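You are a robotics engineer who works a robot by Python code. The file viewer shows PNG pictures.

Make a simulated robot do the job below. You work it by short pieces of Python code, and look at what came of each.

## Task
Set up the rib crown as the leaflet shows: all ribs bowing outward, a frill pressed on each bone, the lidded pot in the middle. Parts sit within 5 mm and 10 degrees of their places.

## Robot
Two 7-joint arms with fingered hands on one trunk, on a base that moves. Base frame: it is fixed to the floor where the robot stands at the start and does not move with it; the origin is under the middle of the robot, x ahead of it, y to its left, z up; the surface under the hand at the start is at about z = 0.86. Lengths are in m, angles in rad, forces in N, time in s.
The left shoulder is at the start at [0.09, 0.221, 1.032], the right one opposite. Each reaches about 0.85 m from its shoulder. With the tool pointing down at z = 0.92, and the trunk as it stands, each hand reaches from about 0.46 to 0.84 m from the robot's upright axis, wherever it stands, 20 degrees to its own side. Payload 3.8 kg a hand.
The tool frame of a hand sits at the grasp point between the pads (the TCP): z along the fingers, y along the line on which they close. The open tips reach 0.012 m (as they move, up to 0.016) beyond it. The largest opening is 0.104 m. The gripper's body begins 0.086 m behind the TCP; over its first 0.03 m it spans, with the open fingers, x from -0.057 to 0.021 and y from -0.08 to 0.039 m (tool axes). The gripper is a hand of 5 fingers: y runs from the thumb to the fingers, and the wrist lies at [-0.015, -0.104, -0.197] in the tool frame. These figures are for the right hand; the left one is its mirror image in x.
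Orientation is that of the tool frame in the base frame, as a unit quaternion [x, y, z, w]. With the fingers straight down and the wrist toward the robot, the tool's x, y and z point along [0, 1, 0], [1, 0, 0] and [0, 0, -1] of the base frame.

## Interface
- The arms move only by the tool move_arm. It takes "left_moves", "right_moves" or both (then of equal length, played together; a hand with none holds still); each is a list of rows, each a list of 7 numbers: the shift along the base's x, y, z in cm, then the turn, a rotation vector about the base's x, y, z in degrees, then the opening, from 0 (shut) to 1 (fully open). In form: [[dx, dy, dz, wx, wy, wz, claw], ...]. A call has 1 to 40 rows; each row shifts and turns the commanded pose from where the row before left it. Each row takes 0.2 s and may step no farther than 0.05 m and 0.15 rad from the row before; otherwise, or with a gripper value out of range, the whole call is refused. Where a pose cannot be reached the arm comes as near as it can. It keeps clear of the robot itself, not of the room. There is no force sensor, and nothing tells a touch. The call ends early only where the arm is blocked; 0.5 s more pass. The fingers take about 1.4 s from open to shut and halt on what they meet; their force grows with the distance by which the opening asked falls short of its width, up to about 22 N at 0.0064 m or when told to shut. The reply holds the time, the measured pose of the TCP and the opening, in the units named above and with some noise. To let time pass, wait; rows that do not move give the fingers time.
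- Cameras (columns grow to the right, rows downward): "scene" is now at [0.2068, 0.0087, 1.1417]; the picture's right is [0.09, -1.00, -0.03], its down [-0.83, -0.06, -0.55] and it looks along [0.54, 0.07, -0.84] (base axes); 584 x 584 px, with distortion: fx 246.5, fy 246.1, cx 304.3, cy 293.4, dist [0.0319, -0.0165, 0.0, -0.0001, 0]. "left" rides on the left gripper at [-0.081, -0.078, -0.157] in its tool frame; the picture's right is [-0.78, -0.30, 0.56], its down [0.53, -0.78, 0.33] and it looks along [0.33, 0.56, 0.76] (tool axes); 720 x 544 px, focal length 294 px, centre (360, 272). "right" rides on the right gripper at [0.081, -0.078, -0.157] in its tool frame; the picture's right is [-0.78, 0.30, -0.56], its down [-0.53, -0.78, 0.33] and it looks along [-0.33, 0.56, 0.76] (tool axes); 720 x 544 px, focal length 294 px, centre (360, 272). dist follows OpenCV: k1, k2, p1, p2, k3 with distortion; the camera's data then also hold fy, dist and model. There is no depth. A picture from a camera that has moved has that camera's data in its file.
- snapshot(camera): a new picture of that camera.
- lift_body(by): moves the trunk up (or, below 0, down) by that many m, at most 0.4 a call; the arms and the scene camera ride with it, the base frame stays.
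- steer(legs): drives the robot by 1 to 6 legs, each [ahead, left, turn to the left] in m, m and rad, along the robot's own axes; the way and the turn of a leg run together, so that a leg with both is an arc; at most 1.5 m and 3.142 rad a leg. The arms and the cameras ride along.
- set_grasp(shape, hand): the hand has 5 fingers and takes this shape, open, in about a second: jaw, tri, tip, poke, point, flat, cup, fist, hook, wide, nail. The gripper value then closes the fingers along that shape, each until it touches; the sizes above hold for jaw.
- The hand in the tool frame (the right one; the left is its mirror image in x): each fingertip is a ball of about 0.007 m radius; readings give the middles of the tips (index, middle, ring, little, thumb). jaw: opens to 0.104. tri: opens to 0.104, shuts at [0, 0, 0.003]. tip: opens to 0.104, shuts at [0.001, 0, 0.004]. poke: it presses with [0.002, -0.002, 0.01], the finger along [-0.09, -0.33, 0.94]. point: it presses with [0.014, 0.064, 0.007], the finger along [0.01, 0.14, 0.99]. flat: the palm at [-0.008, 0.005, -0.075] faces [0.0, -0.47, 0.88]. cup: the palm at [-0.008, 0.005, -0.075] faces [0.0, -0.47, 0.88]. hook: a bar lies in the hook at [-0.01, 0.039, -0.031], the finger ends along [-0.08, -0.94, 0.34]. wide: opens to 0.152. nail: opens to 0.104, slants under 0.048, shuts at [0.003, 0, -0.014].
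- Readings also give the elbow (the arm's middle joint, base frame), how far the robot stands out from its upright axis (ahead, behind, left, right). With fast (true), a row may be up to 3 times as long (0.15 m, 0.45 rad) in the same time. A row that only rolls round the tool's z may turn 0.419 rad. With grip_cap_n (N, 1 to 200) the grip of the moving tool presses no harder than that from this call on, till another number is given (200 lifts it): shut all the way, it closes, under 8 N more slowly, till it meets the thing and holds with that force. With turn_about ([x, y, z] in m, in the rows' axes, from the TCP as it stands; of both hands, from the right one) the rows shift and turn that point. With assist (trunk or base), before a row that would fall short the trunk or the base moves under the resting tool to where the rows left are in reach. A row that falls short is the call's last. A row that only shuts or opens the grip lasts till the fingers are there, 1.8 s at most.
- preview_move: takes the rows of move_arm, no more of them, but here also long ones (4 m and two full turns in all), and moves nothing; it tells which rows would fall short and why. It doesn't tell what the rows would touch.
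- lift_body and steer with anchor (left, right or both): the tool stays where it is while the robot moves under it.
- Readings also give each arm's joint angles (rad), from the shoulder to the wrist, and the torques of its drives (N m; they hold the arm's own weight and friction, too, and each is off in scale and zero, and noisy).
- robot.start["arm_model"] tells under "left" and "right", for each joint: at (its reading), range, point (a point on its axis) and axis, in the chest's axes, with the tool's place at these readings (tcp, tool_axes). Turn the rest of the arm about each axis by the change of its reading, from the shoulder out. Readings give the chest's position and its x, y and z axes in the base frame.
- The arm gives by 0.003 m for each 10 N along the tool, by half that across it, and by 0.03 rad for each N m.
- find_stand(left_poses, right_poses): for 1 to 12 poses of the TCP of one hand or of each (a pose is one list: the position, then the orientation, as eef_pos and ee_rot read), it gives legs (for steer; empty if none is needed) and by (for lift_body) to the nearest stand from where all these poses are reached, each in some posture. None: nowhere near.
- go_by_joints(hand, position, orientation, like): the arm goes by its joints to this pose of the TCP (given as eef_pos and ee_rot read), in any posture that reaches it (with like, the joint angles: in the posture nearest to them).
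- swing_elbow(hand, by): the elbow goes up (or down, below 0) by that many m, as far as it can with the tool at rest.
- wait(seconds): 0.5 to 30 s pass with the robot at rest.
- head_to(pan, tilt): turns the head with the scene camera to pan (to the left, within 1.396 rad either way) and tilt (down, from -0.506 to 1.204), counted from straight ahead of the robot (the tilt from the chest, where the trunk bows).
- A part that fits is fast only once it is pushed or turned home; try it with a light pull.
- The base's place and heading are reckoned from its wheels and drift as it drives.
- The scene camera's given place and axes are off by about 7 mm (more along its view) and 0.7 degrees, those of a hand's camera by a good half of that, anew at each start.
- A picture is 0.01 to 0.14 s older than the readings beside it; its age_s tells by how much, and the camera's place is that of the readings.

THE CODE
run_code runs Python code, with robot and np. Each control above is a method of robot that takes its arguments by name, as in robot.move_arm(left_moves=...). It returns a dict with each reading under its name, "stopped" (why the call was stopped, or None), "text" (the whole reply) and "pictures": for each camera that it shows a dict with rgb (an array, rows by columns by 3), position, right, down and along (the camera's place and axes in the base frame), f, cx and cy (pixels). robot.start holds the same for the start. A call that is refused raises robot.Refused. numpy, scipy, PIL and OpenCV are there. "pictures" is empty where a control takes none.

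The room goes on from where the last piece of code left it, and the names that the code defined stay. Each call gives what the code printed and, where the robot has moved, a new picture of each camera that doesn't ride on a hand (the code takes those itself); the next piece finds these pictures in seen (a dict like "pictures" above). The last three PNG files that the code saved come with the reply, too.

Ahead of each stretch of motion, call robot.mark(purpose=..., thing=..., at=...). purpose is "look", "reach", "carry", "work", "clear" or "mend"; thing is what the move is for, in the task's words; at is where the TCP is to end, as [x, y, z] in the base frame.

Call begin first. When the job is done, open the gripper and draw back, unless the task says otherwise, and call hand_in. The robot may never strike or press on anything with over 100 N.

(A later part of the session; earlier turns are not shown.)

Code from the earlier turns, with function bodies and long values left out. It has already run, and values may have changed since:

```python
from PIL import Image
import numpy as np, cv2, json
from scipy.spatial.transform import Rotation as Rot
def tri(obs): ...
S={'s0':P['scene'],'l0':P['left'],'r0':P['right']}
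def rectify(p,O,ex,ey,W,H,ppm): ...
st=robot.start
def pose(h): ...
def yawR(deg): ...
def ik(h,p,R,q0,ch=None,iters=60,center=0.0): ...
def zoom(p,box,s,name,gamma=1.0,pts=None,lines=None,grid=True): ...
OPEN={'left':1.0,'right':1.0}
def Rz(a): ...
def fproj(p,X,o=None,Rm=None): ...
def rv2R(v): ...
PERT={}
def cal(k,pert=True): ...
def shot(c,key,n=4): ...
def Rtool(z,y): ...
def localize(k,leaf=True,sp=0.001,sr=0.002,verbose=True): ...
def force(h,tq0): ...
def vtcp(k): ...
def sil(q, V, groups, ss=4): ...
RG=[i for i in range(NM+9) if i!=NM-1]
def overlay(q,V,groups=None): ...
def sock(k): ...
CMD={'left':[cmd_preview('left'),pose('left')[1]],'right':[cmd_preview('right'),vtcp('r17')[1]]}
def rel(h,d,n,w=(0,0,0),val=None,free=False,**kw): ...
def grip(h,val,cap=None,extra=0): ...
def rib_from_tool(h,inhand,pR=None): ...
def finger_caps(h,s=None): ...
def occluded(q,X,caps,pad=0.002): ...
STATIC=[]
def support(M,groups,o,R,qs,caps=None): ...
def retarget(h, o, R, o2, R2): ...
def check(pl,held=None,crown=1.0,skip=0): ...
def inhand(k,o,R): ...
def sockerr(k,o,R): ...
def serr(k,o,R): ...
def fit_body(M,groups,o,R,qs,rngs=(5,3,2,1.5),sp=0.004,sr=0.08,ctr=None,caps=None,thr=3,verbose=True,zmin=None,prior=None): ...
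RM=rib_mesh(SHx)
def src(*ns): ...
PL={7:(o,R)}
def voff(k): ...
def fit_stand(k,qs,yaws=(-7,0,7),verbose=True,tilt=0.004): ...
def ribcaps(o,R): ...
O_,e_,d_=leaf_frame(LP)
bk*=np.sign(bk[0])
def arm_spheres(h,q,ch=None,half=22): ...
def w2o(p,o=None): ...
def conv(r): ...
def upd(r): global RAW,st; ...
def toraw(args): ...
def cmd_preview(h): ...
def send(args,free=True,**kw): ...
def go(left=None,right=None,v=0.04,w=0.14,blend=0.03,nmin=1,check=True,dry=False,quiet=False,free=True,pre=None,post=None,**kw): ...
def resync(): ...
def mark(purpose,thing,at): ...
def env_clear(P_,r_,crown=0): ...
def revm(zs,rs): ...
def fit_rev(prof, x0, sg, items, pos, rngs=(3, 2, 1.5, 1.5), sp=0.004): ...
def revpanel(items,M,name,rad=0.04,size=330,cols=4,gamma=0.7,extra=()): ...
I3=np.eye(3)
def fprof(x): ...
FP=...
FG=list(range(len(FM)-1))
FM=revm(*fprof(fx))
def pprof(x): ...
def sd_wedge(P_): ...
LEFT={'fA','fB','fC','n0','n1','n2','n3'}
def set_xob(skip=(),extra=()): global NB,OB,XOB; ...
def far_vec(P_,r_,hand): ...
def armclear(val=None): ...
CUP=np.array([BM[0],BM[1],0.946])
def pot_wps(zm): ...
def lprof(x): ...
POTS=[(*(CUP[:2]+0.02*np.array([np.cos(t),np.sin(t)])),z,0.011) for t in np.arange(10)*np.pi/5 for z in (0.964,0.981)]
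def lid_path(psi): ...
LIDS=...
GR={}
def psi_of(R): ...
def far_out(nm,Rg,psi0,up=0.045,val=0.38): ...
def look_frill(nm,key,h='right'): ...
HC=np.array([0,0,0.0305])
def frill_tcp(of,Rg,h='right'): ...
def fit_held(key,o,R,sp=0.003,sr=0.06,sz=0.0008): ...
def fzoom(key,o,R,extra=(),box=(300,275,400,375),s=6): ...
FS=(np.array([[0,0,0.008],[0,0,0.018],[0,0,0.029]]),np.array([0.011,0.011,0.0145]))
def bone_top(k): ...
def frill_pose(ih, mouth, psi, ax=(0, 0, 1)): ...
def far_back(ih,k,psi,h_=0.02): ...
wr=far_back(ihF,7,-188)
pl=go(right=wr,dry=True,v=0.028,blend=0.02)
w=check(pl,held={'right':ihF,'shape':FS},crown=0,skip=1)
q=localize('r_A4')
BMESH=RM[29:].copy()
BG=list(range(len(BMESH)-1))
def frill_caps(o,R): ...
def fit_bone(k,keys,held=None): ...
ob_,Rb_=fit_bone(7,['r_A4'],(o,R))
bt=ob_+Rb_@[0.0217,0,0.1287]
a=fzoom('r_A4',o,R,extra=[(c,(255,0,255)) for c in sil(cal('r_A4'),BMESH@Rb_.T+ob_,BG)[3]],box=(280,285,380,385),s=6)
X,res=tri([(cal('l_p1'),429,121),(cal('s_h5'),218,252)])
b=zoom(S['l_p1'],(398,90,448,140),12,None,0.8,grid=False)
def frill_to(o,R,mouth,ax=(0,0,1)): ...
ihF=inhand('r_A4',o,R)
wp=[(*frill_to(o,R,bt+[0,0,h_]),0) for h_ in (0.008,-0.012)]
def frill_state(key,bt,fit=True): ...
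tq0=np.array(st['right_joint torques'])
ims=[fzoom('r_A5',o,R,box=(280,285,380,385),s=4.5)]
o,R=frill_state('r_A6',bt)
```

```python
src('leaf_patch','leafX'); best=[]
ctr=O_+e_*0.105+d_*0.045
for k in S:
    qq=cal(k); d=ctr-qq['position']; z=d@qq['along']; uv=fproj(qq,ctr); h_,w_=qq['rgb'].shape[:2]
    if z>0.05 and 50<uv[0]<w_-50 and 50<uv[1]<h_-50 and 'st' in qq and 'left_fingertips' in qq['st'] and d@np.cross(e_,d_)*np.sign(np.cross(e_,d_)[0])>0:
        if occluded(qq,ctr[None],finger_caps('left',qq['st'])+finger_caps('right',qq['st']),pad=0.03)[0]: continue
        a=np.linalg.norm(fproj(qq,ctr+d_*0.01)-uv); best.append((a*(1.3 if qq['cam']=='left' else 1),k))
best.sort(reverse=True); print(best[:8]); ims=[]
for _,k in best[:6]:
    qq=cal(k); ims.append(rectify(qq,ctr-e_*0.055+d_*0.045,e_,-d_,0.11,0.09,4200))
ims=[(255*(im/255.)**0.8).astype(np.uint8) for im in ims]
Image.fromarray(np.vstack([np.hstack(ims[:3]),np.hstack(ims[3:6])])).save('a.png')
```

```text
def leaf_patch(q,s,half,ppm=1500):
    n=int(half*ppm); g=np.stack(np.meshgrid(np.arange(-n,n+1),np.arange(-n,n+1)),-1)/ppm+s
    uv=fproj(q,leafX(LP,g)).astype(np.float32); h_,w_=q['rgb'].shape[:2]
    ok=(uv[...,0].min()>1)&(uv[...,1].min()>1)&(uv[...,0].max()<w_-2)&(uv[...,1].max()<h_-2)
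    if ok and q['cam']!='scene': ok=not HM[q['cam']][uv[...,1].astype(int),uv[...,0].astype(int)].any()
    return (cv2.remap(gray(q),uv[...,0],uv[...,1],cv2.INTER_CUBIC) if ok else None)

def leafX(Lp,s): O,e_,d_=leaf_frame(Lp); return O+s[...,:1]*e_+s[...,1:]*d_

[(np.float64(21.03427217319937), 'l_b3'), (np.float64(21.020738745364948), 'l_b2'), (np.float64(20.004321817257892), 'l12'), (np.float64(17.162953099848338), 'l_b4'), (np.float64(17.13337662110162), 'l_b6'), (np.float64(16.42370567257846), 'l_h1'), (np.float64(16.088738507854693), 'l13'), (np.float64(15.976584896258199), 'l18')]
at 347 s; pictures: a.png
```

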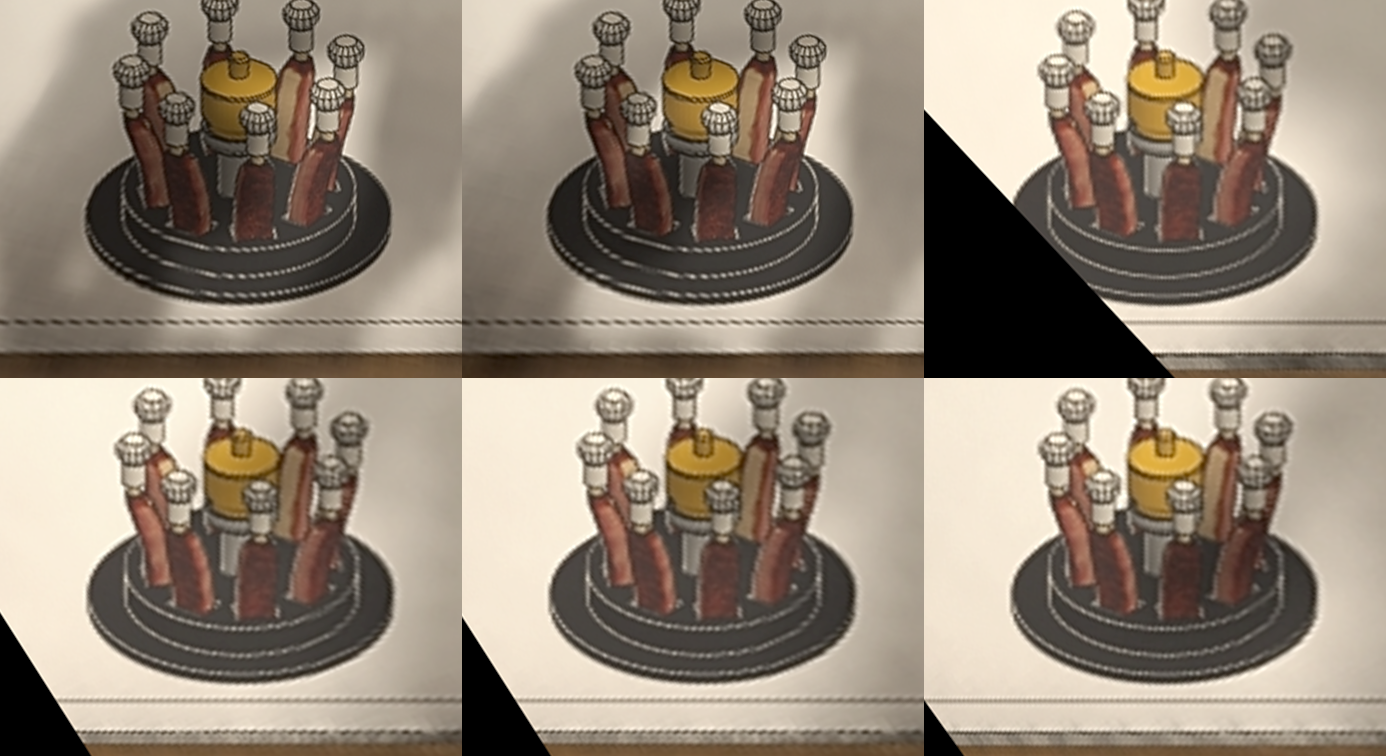

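```python
grip('right',0,cap=16); print(force('right',tq0).round(1))
for i in range(3):
    rel('right',[0,0,-0.002],1); F_=force('right',tq0); print('  force',F_.round(1),'cmd-meas z',round((CMD['right'][0]-pose('right')[0])[2]*1000,1))
    if F_[2]>11.5: break
o,R=frill_state('r_A7',bt); Image.fromarray(np.hstack([zoom(S[k],(270,285,380,385),6,None,0.6,grid=False) for k in ('r_A6','r_A7')])).save('a.png'); print(st['right_fingertips'])
```

```text
right grip 0 w 0.0195 tips [[0.009, 0.0158, 0.0035], [-0.0102, 0.0159, 0.0031], [-0.0001, -0.0175, 0.0037]] None
[ 0.9 -0.1  7.5]
right moved mm [-0.3  0.4 -0.4] deg [-0.3 -0.1 -0.1] w 0.0195 None
  force [ 1.3 -0.7 11.6] cmd-meas z -4.7
  mouth-bone [ -0.5   1.  -19.4]  fitted [  0.   -0.2 -16.4][-0.4  1.1] w 0.0195
[[0.0096, 0.016, 0.0037], [-0.0102, 0.0159, 0.0031], [-0.0257, -0.0055, -0.0647], [-0.0374, -0.005, -0.07], [-0.0001, -0.0175, 0.0037]]
at 348 s; pictures: scene, a.png
```

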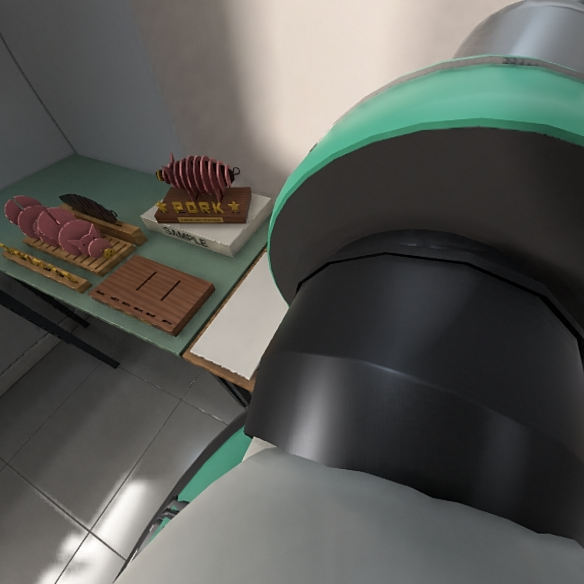

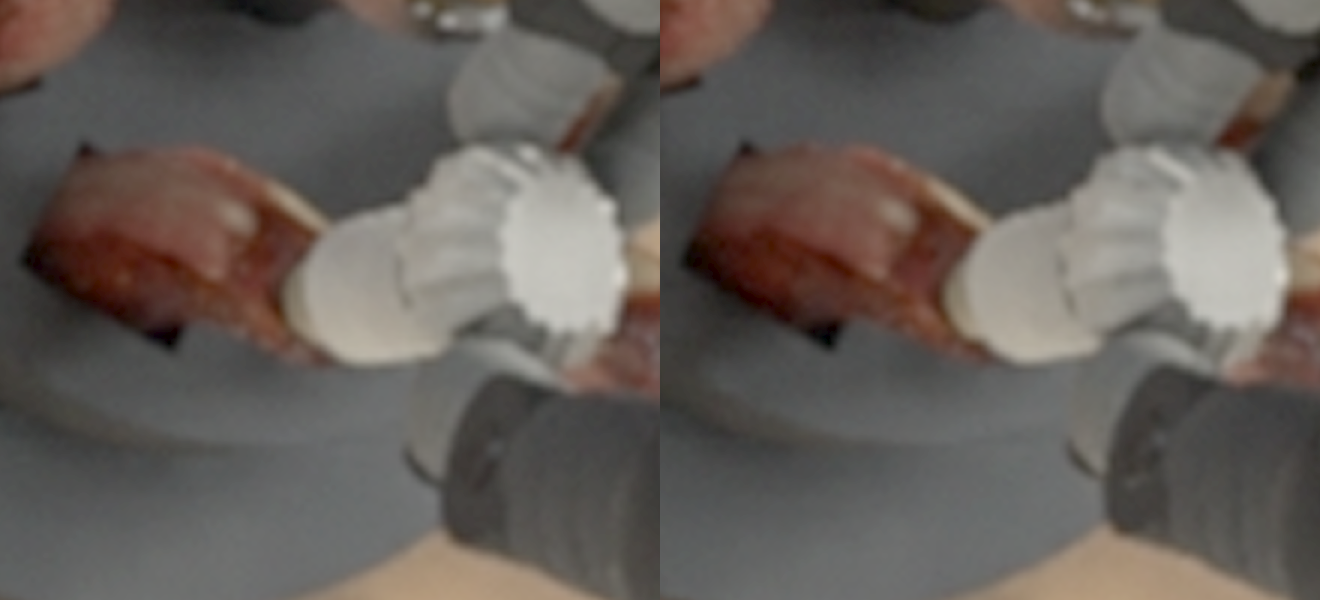

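```python
mark('work','frill 1 (light pull)',pose('right')[0]+[0,0,0.004])
rel('right',[0,0,0.0095],3); print('force',force('right',tq0).round(1))
o,R=frill_state('r_A8',bt); Image.fromarray(np.hstack([zoom(S[k],(265,285,375,385),6,None,0.6,grid=False) for k in ('r_A7','r_A8')])).save('a.png')
```

```text
right moved mm [ 0.5 -0.4  4.3] deg [ 0.2 -0.   0.1] w 0.0187 None
force [-0.1 -0.  -3.1]
  mouth-bone [  0.    2.  -15.1]  fitted [ -0.3   0.9 -14.3][0.2 1.5] w 0.0187
at 349 s; pictures: scene, a.png
```

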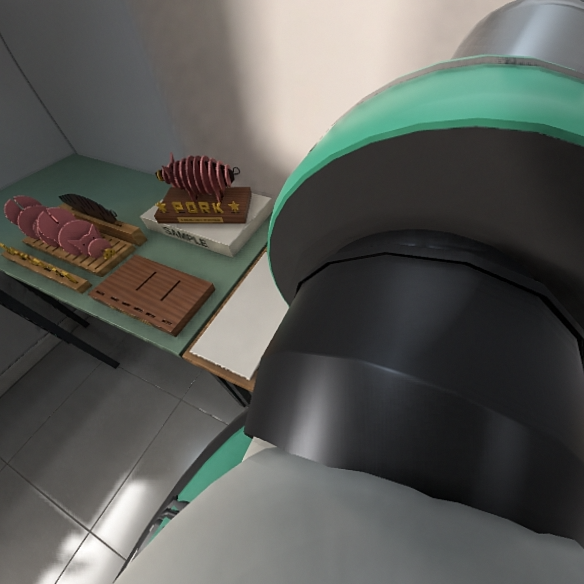

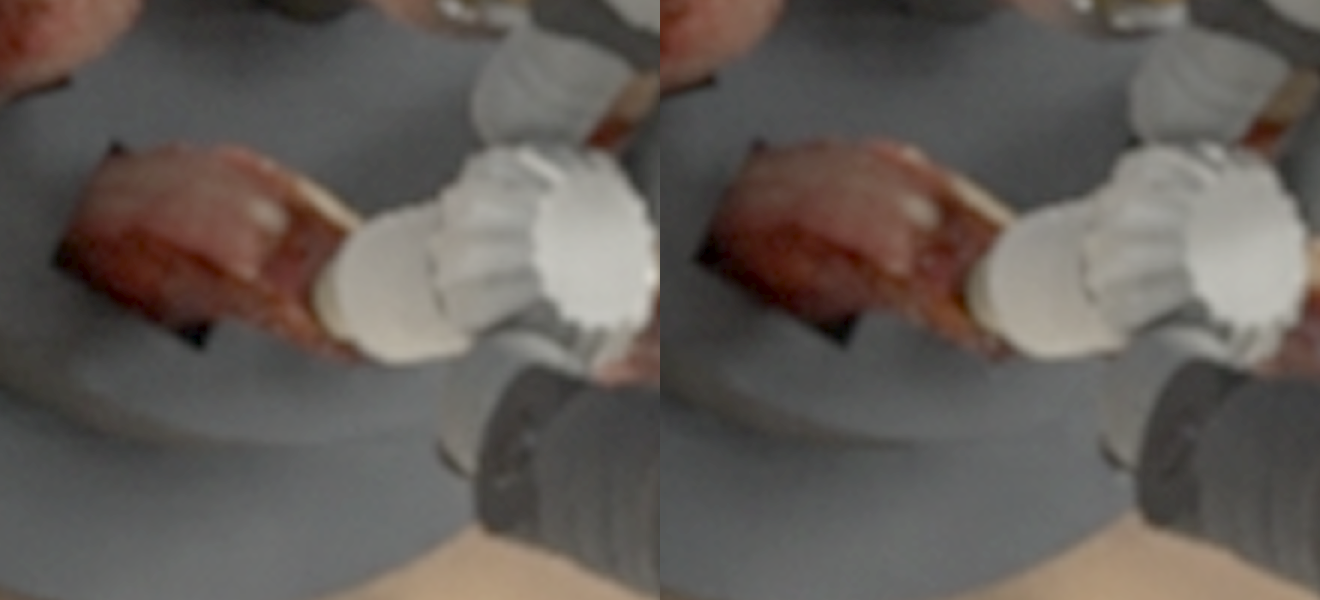

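```python
mark('work','frill 1 (rib set down again)',pose('right')[0]+[0,0,-0.004])
rel('right',[0,0,-0.0055],2); print('force',force('right',tq0).round(1))
mark('clear','frill 1',pose('right')[0])
grip('right',0.38)
shot('right','r_A9',3); q=localize('r_A9')
FRL={}
def fit_seated(k,keys,o0=None):
    qs=[cal(x) for x in keys]; o0=bone_top(k)+[0,0,-0.018] if o0 is None else o0
    return fit_body(FM,FG,o0,I3,qs,sp=np.array([0.004,0.004,0.0005]),sr=np.array([0.03,0.03,0.001]),ctr=HC,rngs=(4,3,2,1.5),caps=finger_caps('left',qs[0]['st'])+finger_caps('right',qs[0]['st']))
of7,Rf7=fit_seated(7,['r_A9'],bt+[0,0,-0.018]); print('frill - bone',((of7-bt)*1000).round(1))
o7,R7=fit_stand(7,[q],tilt=0.02)
Image.fromarray(fzoom('r_A9',of7,Rf7,extra=[(c,(255,0,255)) for c in overlay(q,RM@R7.T+o7)],box=(255,265,395,405),s=5.5)).save('a.png')
```

```text
right moved mm [-0.6 -0.4 -2.9] deg [0. 0. 0.] w 0.0186 None
force [ 0.6 -0.2  3.7]
right grip 0.38 w 0.0387 tips [[0.009, 0.0269, 0.0038], [-0.009, 0.0258, 0.0034], [-0.0003, -0.028, 0.0032]] None
r_A9 leaf 8 base 41 med 0.19 [ 0.6 -0.3 -0.2 -0.2  1.5  0.5]
  shift mm [-0.3 -0.9  3.4] rot deg [ 0.2 -0.1 -0. ] [(47, 0.23)]
frill - bone [ -0.3  -0.9 -14.6]
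7  in socket frame mm (r,t,u) [ -4.1  -0.2 -23.9] rot deg [-1.9  0.9 -8. ]
at 352 s; pictures: scene, a.png
```

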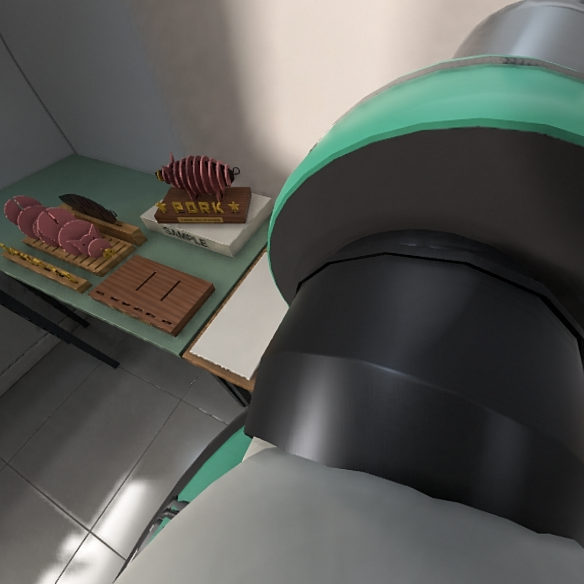

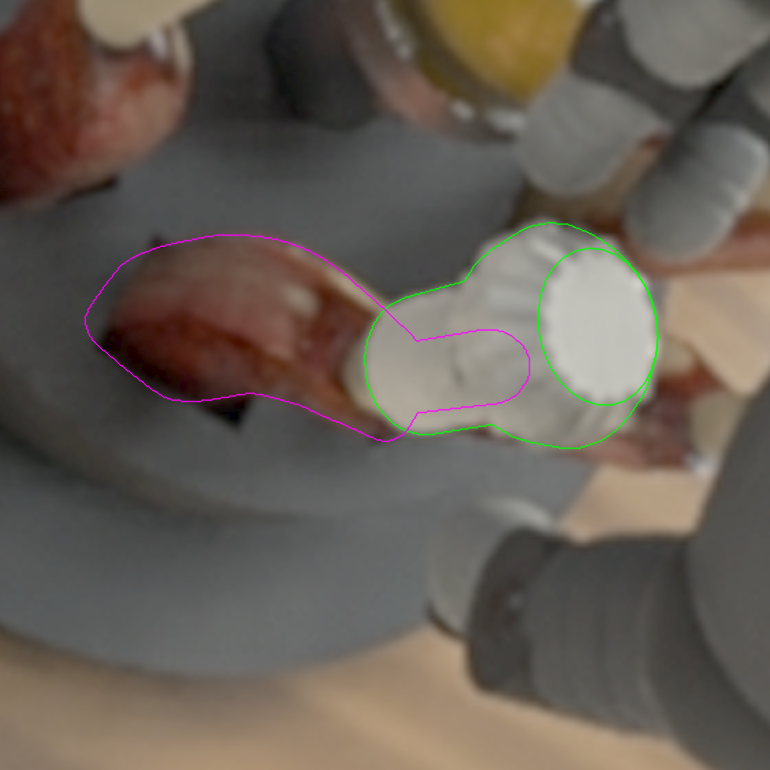

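```python
FRL[7]=(of7,Rf7)
def frills_ob(): return [(*(o+R@[0,0,z]),r_) for o,R in FRL.values() for z,r_ in ((0.01,0.0095),(0.028,0.0145))]
def set_ob(skip=()): 
    set_xob(skip=('lid',)+tuple(skip),extra=POTS+LIDS+frills_ob())
set_ob(('fB',)); Rg=Rot.from_matrix(GR['fB',4,10][2]); wr=far_out('fB',Rg,-188,up=0.04)
wr[1]=(np.array([0.51,wr[1][0][1],1.125]),wr[1][1],0.38)
pl=go(right=wr+[(np.r_[FP['fB'][:2],0.8985],Rg,0.38)],dry=True,v=0.03,blend=0.02); w=check(pl,crown=0)
assert min(v[0] for v in w.values())>0.005
mark('reach','frill 2 behind the leaflet',np.r_[FP['fB'][:2],0.8985])
go(right=wr,v=0.03,blend=0.02); armclear()
of=look_frill('fB','r_B1'); print(of,voff('r_B1')*1000)
tp=frill_tcp(of,Rg)-voff('r_B1')
q_=np.array(st['right_joint angles']); qn,e=ik('right',tp,Rg,q_); print(qn.round(2),{k:round(v,3) for k,v in env_clear(*arm_spheres('right',qn,None,30)).items() if v<0.08})
```

```text
PREVIEW 29 every row is in reach
  clear {'r:table': (0.01, 29), 'r:leaflet': (0.011, 29), 'r:parts': (0.008, 1), 'r:wall': (0.023, 29)} n 29
right n 27 err mm [-1.5  1.4  0. ] deg [ 0.1  0.1 -0.3] w 0.0391 q [ 0.76  1.63 -2.54  0.85 -0.58  0.53 -1.76]
  arm clear {'table': 0.062, 'leaflet': 0.046, 'parts': 0.055, 'wall': 0.025} elbow [ 0.513 -0.085  1.366] q [ 0.76  1.63 -2.54  0.85 -0.58  0.53 -1.76]
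  shift mm [ 2.   2.6 -0. ] rot deg [-0. -0.  0.] [(44, 0.4)]
[ 0.79700059 -0.24913002  0.86002153] [ 2.61911137  0.50261708 -1.19087995]
[ 0.25  1.31 -2.51  0.55  0.16  0.57 -2.04] {'table': 0.011, 'leaflet': 0.011, 'parts': 0.03, 'wall': 0.023}
at 357 s; pictures: scene, a.png
```

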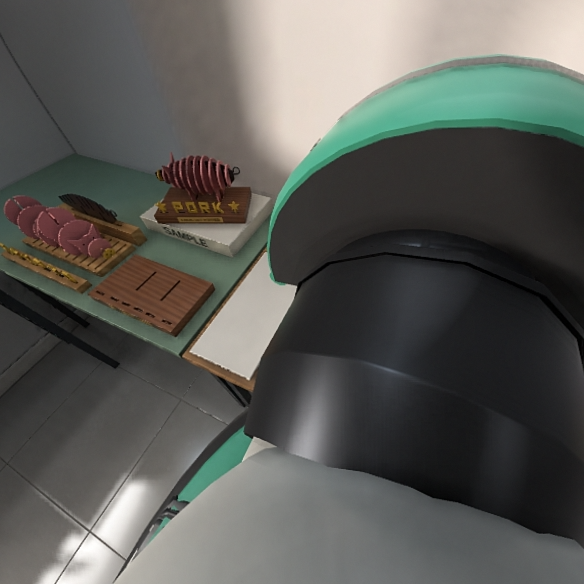

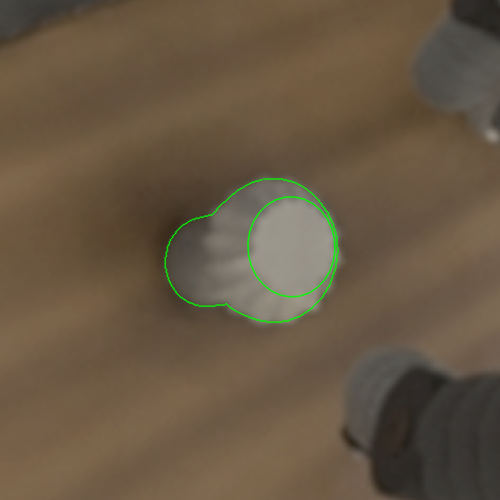

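```python
def frill_tcp(of,Rg,h='right'): return of+HC-Rg.apply([0,0.0005,0.008])
def pick_frill(nm,of,Rg,key,tag):
    tp=frill_tcp(of,Rg)-voff(key)
    go(right=[(tp+[0,0,0.025],Rg,0.38),(tp,Rg,0.38)],v=0.01,blend=0.005); armclear()
    shot('right','r'+tag+'a',1); (localize('r'+tag+'a',verbose=False) if nm[0]!='f' else None); o2,_=fit_body(FM,FG,of,I3,[cal('r'+tag+'a')],sp=np.array([0.004,0.004,0.0003]),sr=0.001,verbose=False); hc=inhand('r'+tag+'a',o2+HC,I3)[0]; print('  head in tool',(hc*1000).round(1))
    assert abs(hc[0])<0.003 and abs(hc[1])<0.004
    grip('right',0,cap=8); assert 0.014<st['right_grip_width']<0.03
    shot('right','r'+tag+'b',1); PERT['r'+tag+'b']=PERT.get('r'+tag+'a',np.zeros(6)); o3,R3=fit_held('r'+tag+'b',o2,I3); ih=inhand('r'+tag+'b',o3,R3); print('  head in tool',((ih[0]+ih[1]@HC)*1000).round(1))
    LEFT.discard(nm); set_ob(); return ih,fzoom('r'+tag+'b',o3,R3,s=5)
def over_bone(k,ih,key):
    shot('right',key,2); q=localize(key,verbose=False); o,R=rib_from_tool('right',ih,vtcp(key)); o,R=fit_held(key,o,R)
    ob_,Rb_=fit_bone(k,[key],(o,R)); bt=ob_+Rb_@[0.0217,0,0.1287]
    print('  mouth-bone mm',((o-bt)*1000).round(1),'tilt',np.degrees(R[:2,2]).round(1),'bone vs stored',((bt-bone_top(k))*1000).round(1),'w',st['right_grip_width'])
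    return o,R,bt,fzoom(key,o,R,extra=[(c,(255,0,255)) for c in sil(q,BMESH@Rb_.T+ob_,BG)[3]],box=(275,285,375,385),s=5)
ihF,im1=pick_frill('fB',of,Rg,'r_B1','_B2')
wr=far_back(ihF,6,-215); pl=go(right=wr,dry=True,v=0.028,blend=0.02); w=check(pl,held={'right':ihF,'shape':FS},crown=0,skip=1)
Image.fromarray(im1).save('a.png')
assert min(v[0] for v in w.values())>0.008
mark('carry','frill 2',wr[-1][0])
go(right=wr,v=0.028,blend=0.02); armclear()
o,R,bt,im2=over_bone(6,ihF,'r_B4'); Image.fromarray(np.hstack([im1,im2])).save('a.png')
```

```text
right n 7 err mm [ 1.2 -0.1 -0.7] deg [-0.   0.2 -0.4] w 0.0391 q [ 0.2   1.33 -2.37  0.55  0.04  0.58 -1.99]
  arm clear {'table': 0.011, 'leaflet': 0.012, 'parts': 0.03, 'wall': 0.023} elbow [ 0.501 -0.065  1.291] q [ 0.2   1.33 -2.37  0.55  0.04  0.58 -1.99]
  head in tool [-0.4  2.5  9.4]
right grip 0 w 0.0197 tips [[0.0082, 0.0129, 0.0041], [-0.0091, 0.0161, 0.0035], [-0.0001, -0.0199, 0.002]] None
  shift mm [-3.3  3.2 -0. ] rot deg [-7.5 -5.7  0. ] [(22, 0.21)]
  head in tool [-2.  -2.  10.4]
PREVIEW 33 every row is in reach
  clear {'r:table': (0.03, 2), 'r:leaflet': (0.021, 16), 'r:parts': (0.017, 33), 'r:wedge': (0.058, 21), 'r:wall': (0.023, 2)} n 33
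right n 33 err mm [ 3.8  0.1 -0.1] deg [0.  0.1 0.3] w 0.018 q [-0.08  2.28 -2.13  2.22  0.78  0.84 -0.8 ]
  arm clear {'parts': 0.043} elbow [ 0.46  -0.061  1.555] q [-0.08  2.28 -2.13  2.22  0.78  0.84 -0.8 ]
  shift mm [-0.   0.7  0.1] rot deg [-2.2  1.4  0. ] [(22, 0.28)]
  shift mm [-0.1  0.2  0. ] rot deg [-0. -0. -0.] [(30, 0.38)]
  mouth-bone mm [ 2.2 -3.3 20.4] tilt [1.6 2. ] bone vs stored [-0.1  0.2  0. ] w 0.018
at 368 s; pictures: scene, a.png
```

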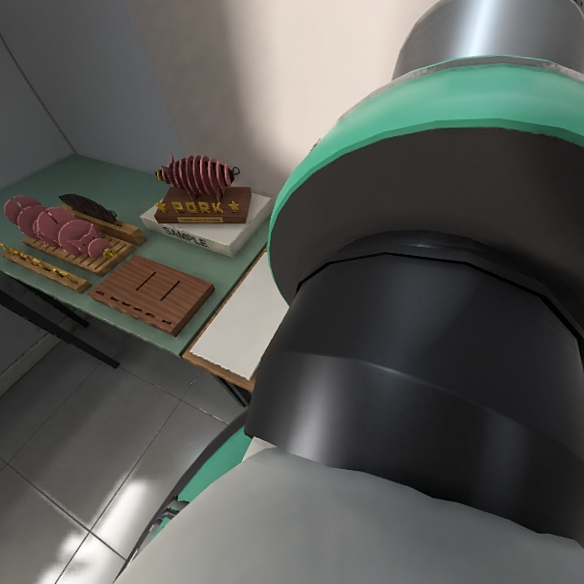

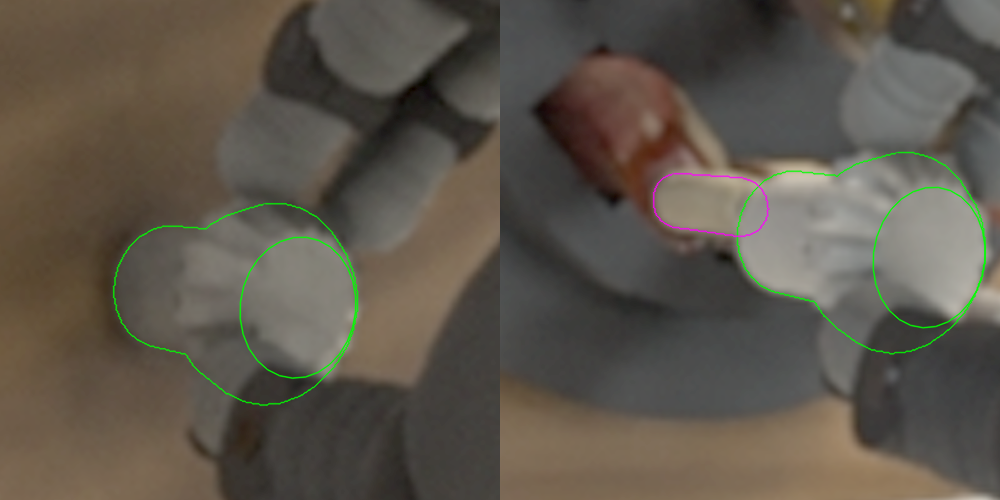

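```python
def slide_on(k,o,R,bt,key,tag):
    global ihF,tq0
    ihF=inhand(key,o,R); wp=[(*frill_to(o,R,bt+[0,0,h_]),0) for h_ in (0.008,0.003)]; pe=frill_to(o,R,bt+[0,0,-0.011])
    mark('work','frill pressed on its bone',pe[0]+[0,0,-0.006])
    go(right=wp+[(*pe,0)],v=0.006,w=0.05,blend=0.003,free=False,check=False,quiet=True)
    err=(pose('right')[0]-CMD['right'][0])*1000; print('  err',err.round(1))
    o,R=frill_state('r'+tag,bt); tq0=np.array(st['right_joint torques']); return o,R,err
o,R,err=slide_on(6,o,R,bt,'r_B4','_B5'); Image.fromarray(np.hstack([fzoom('r_B5',o,R,box=(275,285,375,385),s=5),zoom(S['r_B5'],(275,285,375,385),5,None,0.6,grid=False)])).save('a.png')
```

```text
err [ 0.6 -1.5 -0.6]
  mouth-bone [ -0.9   0.  -11.7]  fitted [ -1.5  -0.7 -11.7][0.7 1.1] w 0.017
at 369 s; pictures: scene, a.png
```

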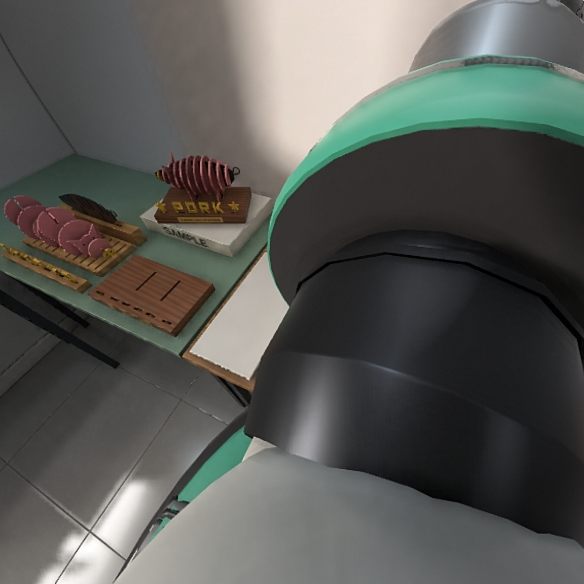

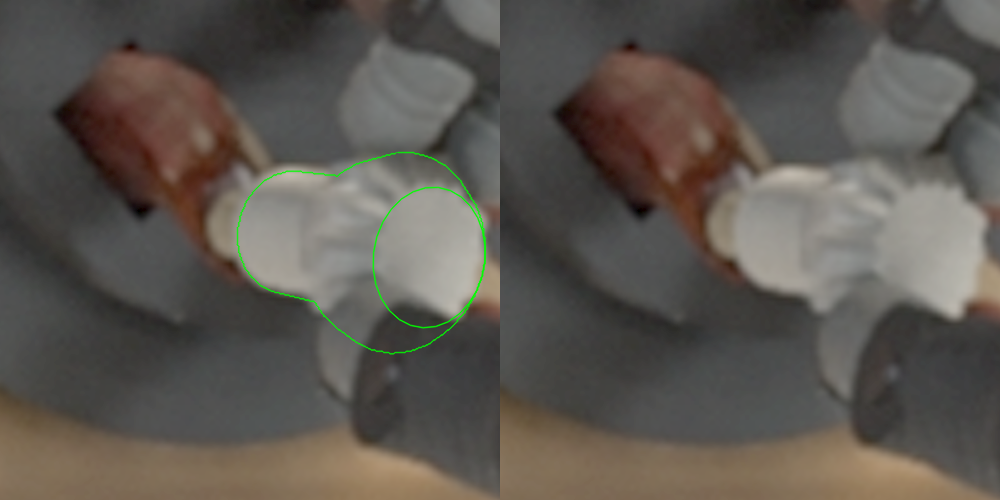

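```python
def press_pull(k,bt,tag,first=0.008,box=(265,285,375,385)):
    rel('right',[0,0,-first],2,grip_cap_n=15); F_=force('right',tq0); print('  force',F_.round(1)); tot=first
    for i in range(4):
        if F_[2]>10.5: break
        d=float(np.clip((12.5-F_[2])/2200,0.0015,0.004)); rel('right',[0,0,-d],1); tot+=d; F_=force('right',tq0); print('  force',F_.round(1))
    oP,_=frill_state('r'+tag+'p',bt); zc=CMD['right'][0][2]; lag=pose('right')[0][2]-zc
    mark('work','frill (light pull)',pose('right')[0]+[0,0,0.005])
    rel('right',[0,0,F_[2]/2200+0.0055],3); print('  force',force('right',tq0).round(1))
    frill_state('r'+tag+'u',bt)
    ims=[zoom(S['r'+tag+x],box,6,None,0.6,grid=False) for x in 'pu']
    for im in ims:
        for t in range(0,660,60): cv2.line(im,(t,0),(t,10),(0,255,255))
    Image.fromarray(np.hstack(ims)).save('a.png')
press_pull(6,bt,'_B6')
```

```text
right moved mm [-2.1 -2.8 -2.6] deg [ 0.2 -0.4  0. ] w 0.0138 None
  force [ 2.3 -1.6 13.4]
  mouth-bone [ -1.8  -2.1 -14.2]  fitted [ -0.3  -4.2 -14.6][-1.4  0.5] w 0.0138
right moved mm [1.8 3.  6.6] deg [ 0.1  0.4 -0.2] w 0.0069 None
  force [0.3 0.2 0.1]
  mouth-bone [-1.5 -0.1 -7.3]  fitted [-0.2 -1.4 -7.5][-1.1  0.8] w 0.0069
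at 372 s; pictures: scene, a.png
```

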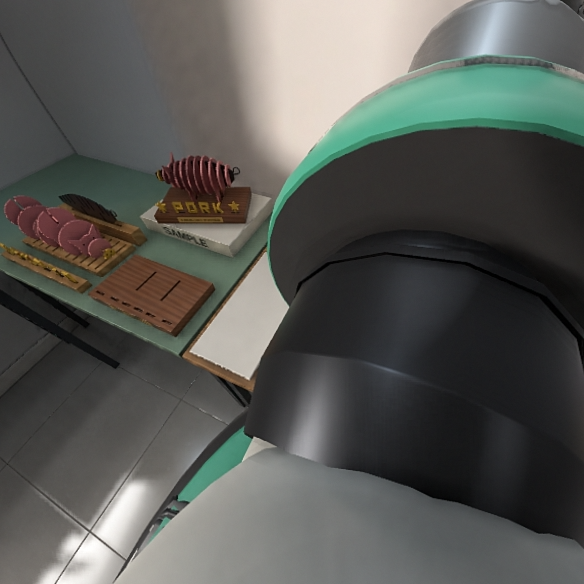

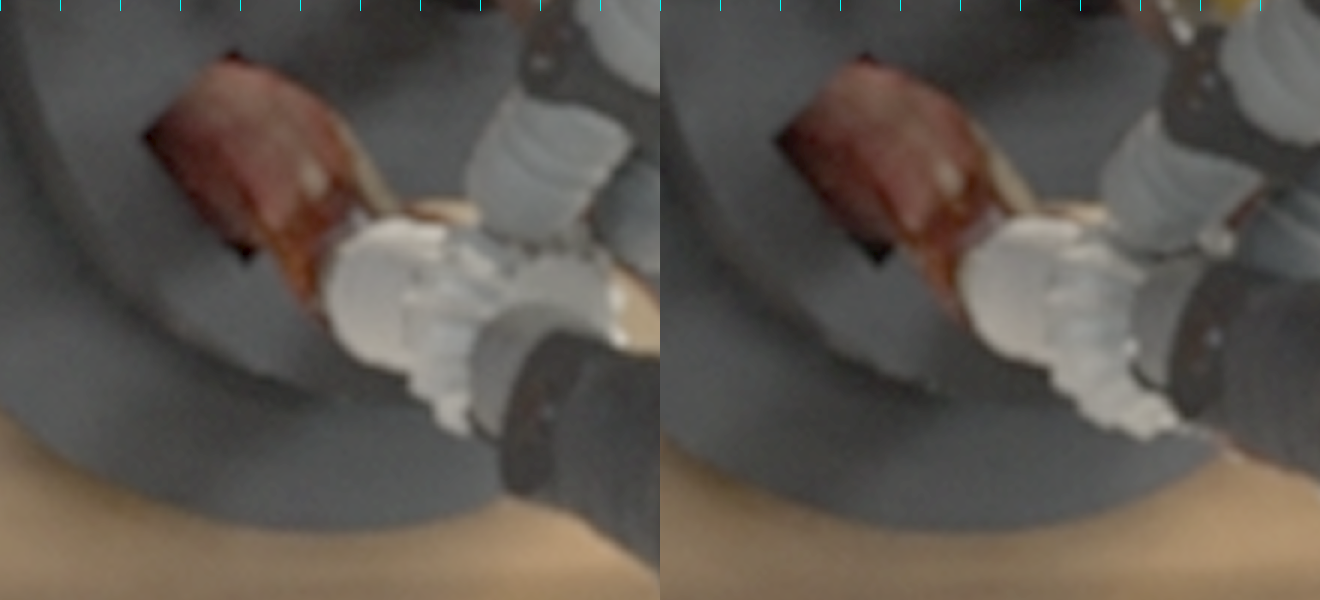

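```python
mark('mend','frill 2 (open to grip it again for the pull)',pose('right')[0])
grip('right',0.4)
shot('right','r_B7',3); q=localize('r_B7')
of6,Rf6=fit_seated(6,['r_B7'],bt+[0.002,-0.003,-0.017]); print('frill - bone',((of6-bt)*1000).round(1))
Image.fromarray(np.hstack([fzoom('r_B7',of6,Rf6,box=(265,285,385,405),s=5.5),zoom(q,(265,285,385,405),5.5,None,0.6,grid=False)])).save('a.png'); Image.fromarray(q['rgb']).save('b.png')
```

```text
right grip 0.4 w 0.0428 tips [[0.0091, 0.0276, 0.0042], [-0.0092, 0.0282, 0.0021], [-0.0001, -0.0291, 0.0032]] None
r_B7 leaf 5 base 42 med 0.16 [ 0.  -0.3  0.2 -0.1 -0.7 -1.4]
  shift mm [ 3.2 -0.8 -0. ] rot deg [-0.   0.2  0. ] [(12, 0.52)]
frill - bone [  5.   -3.8 -17. ]
at 373 s; pictures: scene, a.png, b.png
```

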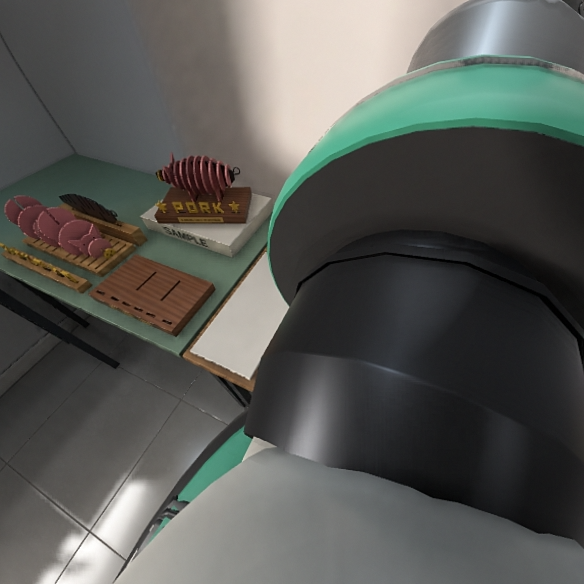

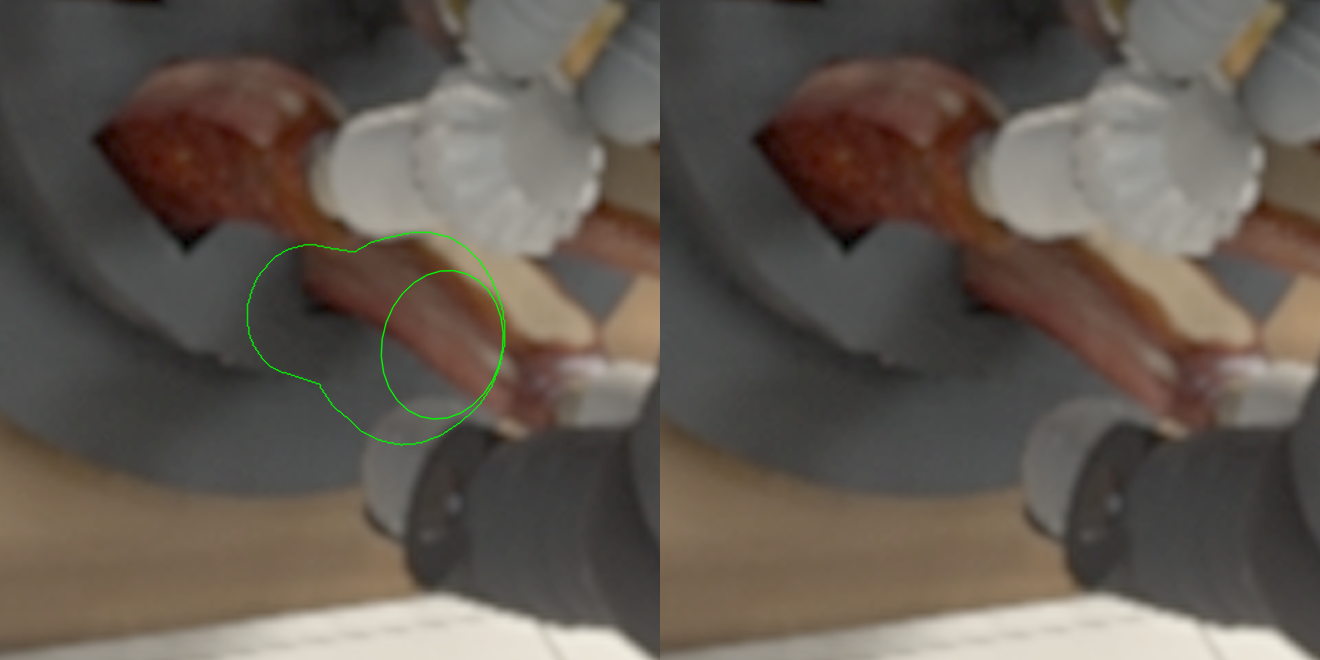

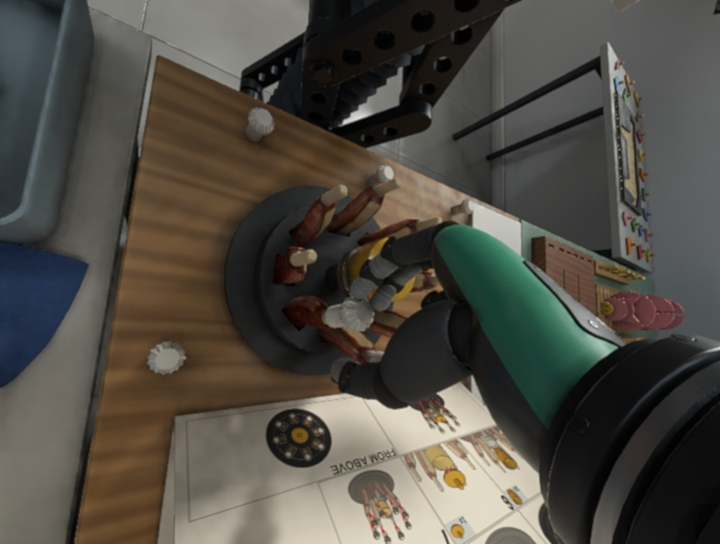

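```python
p1,R1=CMD['right']; RU=yawR(-225)
mark('mend','frill 2 and its rib',p1+[0,0,0.015])
go(right=[(p1+[0,0,0.010],R1,0.4),(np.r_[bt[:2],p1[2]+0.018],RU,0.42)],v=0.008,w=0.08,blend=0.004)
shot('right','r_B8',3); q=localize('r_B8')
SEAT=0.016
RFM=np.concatenate([RM[:35],FM+[0.0217,0,0.1287-SEAT]]); RFG=[g for g in RG if g<34]+list(range(35,35+len(FM)-1))
def fit_unit(k,qs,yaws=(-8,0,8),tilt=0.01,verbose=True,start=None):
    so,Rs_=sock(k); best=None; cp=finger_caps('left',qs[0]['st'])+finger_caps('right',qs[0]['st'])+STATIC[:11]+[c for j in PL if j!=k for c in ribcaps(*PL[j])]+[c for j in FRL if j!=k for c in frill_caps(*FRL[j])]+[(CUP+[0,0,0.02],CUP+[0,0,0.025],0.031)]
    for yaw in yaws:
        oo,RR=start or (so+[0,0,-0.0239],rv2R(-0.008*Rs_[:,1])@Rs_); RR=RR@Rz(yaw).as_matrix()
        oo,RR=fit_body(RFM,RFG,oo,RR,qs,sp=np.array([0.003,0.003,0.0002]),sr=np.array([tilt,tilt,0.15]),ctr=[0,0,0],zmin=0.896,caps=cp,verbose=False)
        s_=support(RFM,RFG,oo,RR,qs,cp)
        if best is None or s_>best[0]: best=(s_,oo,RR)
        if verbose>1: e,a=serr(k,oo,RR); print('    ',yaw,round(s_,2),e.round(1),a.round(1))
    if verbose: print(k,end=''); sockerr(k,*best[1:])
    return best[1:]
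def unit_zoom(q,o,R,size=600,rad=0.07,draw=True):
    V=RFM@R.T+o; c_=o+R@[0.012,0,0.09]; uv=fproj(q,c_); hw=int(rad*q['f']/((c_-q['position'])@q['along'])); x0,y0=int(uv[0]-hw),int(uv[1]-hw)
    return cv2.resize(zoom(q,(x0,y0,x0+2*hw,y0+2*hw),size/(2*hw),None,0.6,grid=False,lines=sil(q,V,RFG)[3]+[fproj(q,np.vstack([V[-1],V[-1,:1]]))] if draw else None),(size,size))
o6,R6=fit_unit(6,[q],verbose=2,tilt=0.03); Image.fromarray(np.hstack([unit_zoom(q,o6,R6,rad=0.055),unit_zoom(q,o6,R6,rad=0.055,draw=False)])).save('a.png')
```

```text
right n 7 err mm [ 0.2 -1.8  0.2] deg [0.1 0.2 0.3] w 0.0431 q [-0.09  2.1  -2.13  1.99  0.71  1.13 -0.48]
r_B8 leaf 3 base 45 med 0.26 [-0.2 -0.9  0.1  0.2  0.5 -2. ]
     -8 0.09 [  0.6   0.8 -23.9] [-0.1 -0.4 -8.1]
     0 0.17 [  5.2  -3.9 -23.9] [-0.  -0.2  2.2]
     8 0.16 [  4.3  -3.8 -23.9] [ 0.  -0.2  9. ]
6  in socket frame mm (r,t,u) [  5.2  -3.9 -23.9] rot deg [-0.  -0.2  2.2]
at 375 s; pictures: scene, a.png
```

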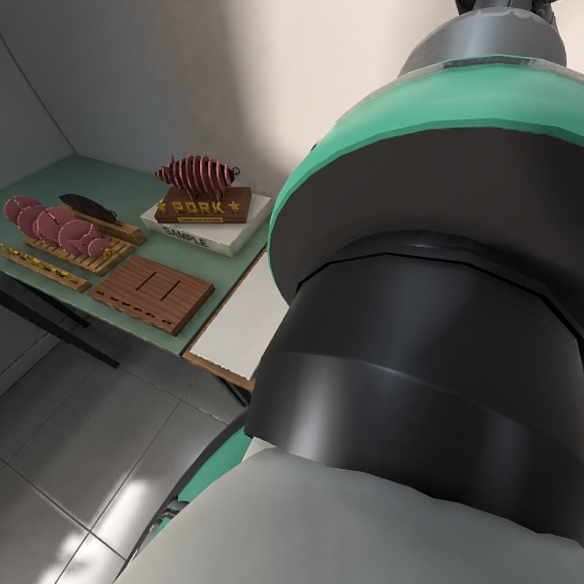

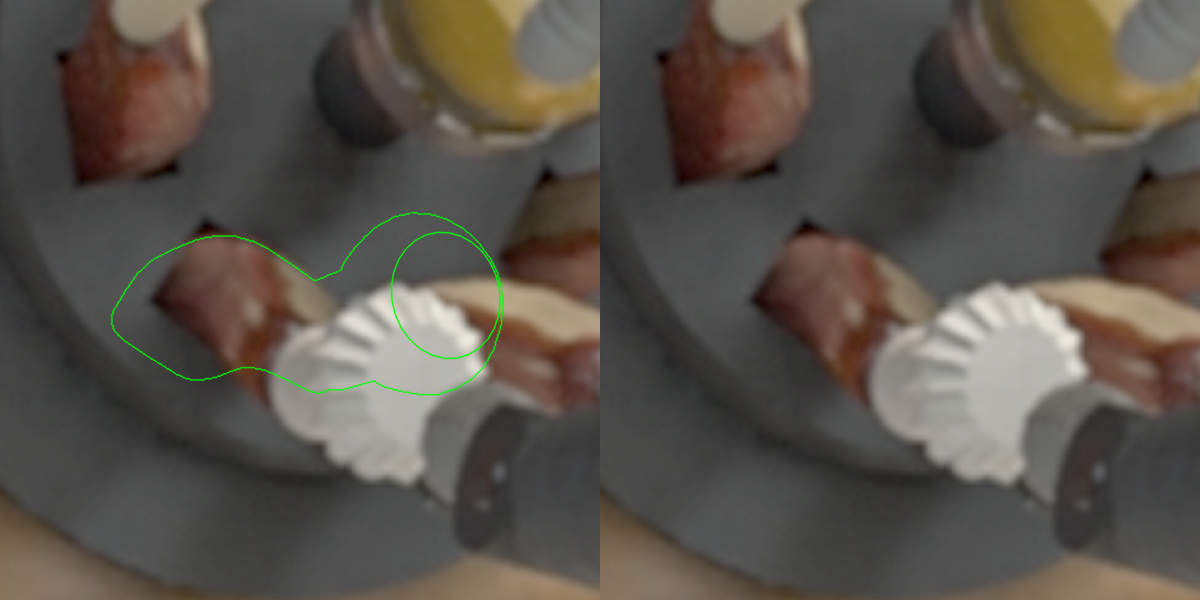

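```python
print(st['t'],pose('right')[0].round(4),OPEN)
shot('right','r_B9',3); q=localize('r_B9'); so,Rs_=sock(6); best=None
for a in (5,8,11):
    for b in (-3,0,3):
        R0_=rv2R(np.radians(a)*Rs_[:,1]+np.radians(b)*Rs_[:,0])@Rs_; o0=so+[0,0,-0.0239+0.008*np.sin(np.radians(a))]-Rs_[:,0]*0.002
        oo,RR=fit_unit(6,[q],yaws=(0,),tilt=0.06,verbose=0,start=(o0,R0_)); s_=support(RFM,RFG,oo,RR,[q],finger_caps('right'))
        e,an=serr(6,oo,RR); print(a,b,round(s_,2),e.round(1),an.round(1))
        if best is None or s_>best[0]: best=(s_,oo,RR)
o6,R6=best[1:]; Image.fromarray(np.hstack([unit_zoom(q,o6,R6,rad=0.055),unit_zoom(q,o6,R6,rad=0.055,draw=False)])).save('a.png')
```

```text
374.8 [ 0.4213 -0.1963  1.049 ] {'left': 0.45, 'right': 0.42000000000000004}
r_B9 leaf 3 base 42 med 0.27 [-0.2 -0.9  0.2 -0.1  0.3 -1.9]
5 -3 0.25 [ -0.9  -1.5 -23.2] [-3.3  4.9 -1.1]
5 0 0.51 [ -3.4   1.3 -23.2] [-0.1  7.6 -0.9]
5 3 0.27 [ -2.6   1.2 -23.2] [2.5 6.4 3.4]
8 -3 0.37 [ -4.   -0.8 -22.8] [-2.5  8.3  2.7]
8 0 0.53 [ -3.5   1.1 -22.8] [0.6 7.9 1.6]
8 3 0.48 [ -4.    2.  -22.8] [1.5 8.2 2.2]
11 -3 0.45 [ -1.5   1.7 -22.4] [ -2.7   7.  -14.1]
11 0 0.33 [ -5.1   2.4 -22.4] [-0.9  9.6  0.5]
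11 3 0.19 [ -5.1   1.  -22.4] [ 2.8 12.9 -1.5]
at 375 s; pictures: a.png
```

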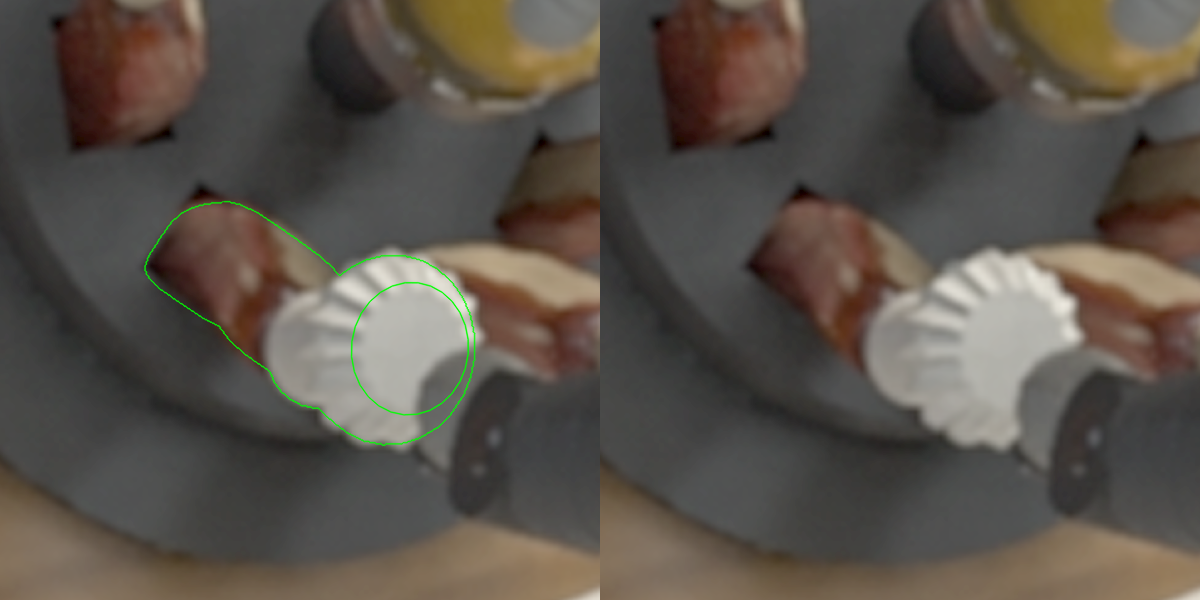

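```python
def unit_frill(o,R): return o+R@[0.0217,0,0.1287-SEAT],R
of,Rf=unit_frill(o6,R6); of,Rf2=fit_body(FM,FG,of,Rf,[q],sp=np.array([0.002,0.002,0.0004]),sr=np.array([0.01,0.01,0.001]),ctr=HC,rngs=(2,1.5))
hc=of+Rf2@HC; ax=R6[:,2]; Rg=Rtool(-ax,-Rs_[:,0]); off=voff('r_B9'); tp=hc-Rg.apply([0,0.0,0.0062])-off; print(hc,tp,off*1000)
mark('mend','frill 2 and its rib',tp)
go(right=[(tp+ax*0.036,Rg,0.42),(tp+ax*0.02,Rg,0.42),(tp,Rg,0.42)],v=0.008,w=0.08,blend=0.004)
shot('right','r_B10',2); q=localize('r_B10'); o2,R2=fit_body(FM,FG,of,Rf2,[q],sp=np.array([0.003,0.003,0.0004]),sr=np.array([0.02,0.02,0.001]),ctr=HC); print('head in tool',(inhand('r_B10',o2+R2@HC,R2)[0]*1000).round(1)); armclear()
Image.fromarray(fzoom('r_B10',o2,R2,box=(270,265,410,405),s=5)).save('a.png')
```

```text
shift mm [-0.   0.1  0. ] rot deg [-0.1  0.5  0. ] [(32, 0.21)]
[ 0.43293285 -0.20776338  1.01001075] [ 0.43295748 -0.2071377   1.01658929] [ 0.44651889 -1.33671086 -0.43749951]
right n 9 err mm [-0.2 -0.4  0.1] deg [-0.1 -0.  -0. ] w 0.0431 q [-0.14  1.82 -2.19  1.74  0.9   1.41 -0.48]
r_B10 leaf 2 base 32 med 0.17 [-0.2 -0.  -0.3 -0.8  0.1  0.3]
  shift mm [0.1 0.1 0.1] rot deg [-1.2  0.1 -0. ] [(48, 0.24)]
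head in tool [-0.2  1.3  6.4]
  arm clear {'parts': 0.009} elbow [ 0.512 -0.077  1.435] q [-0.14  1.82 -2.19  1.74  0.9   1.41 -0.48]
at 377 s; pictures: scene, a.png
```

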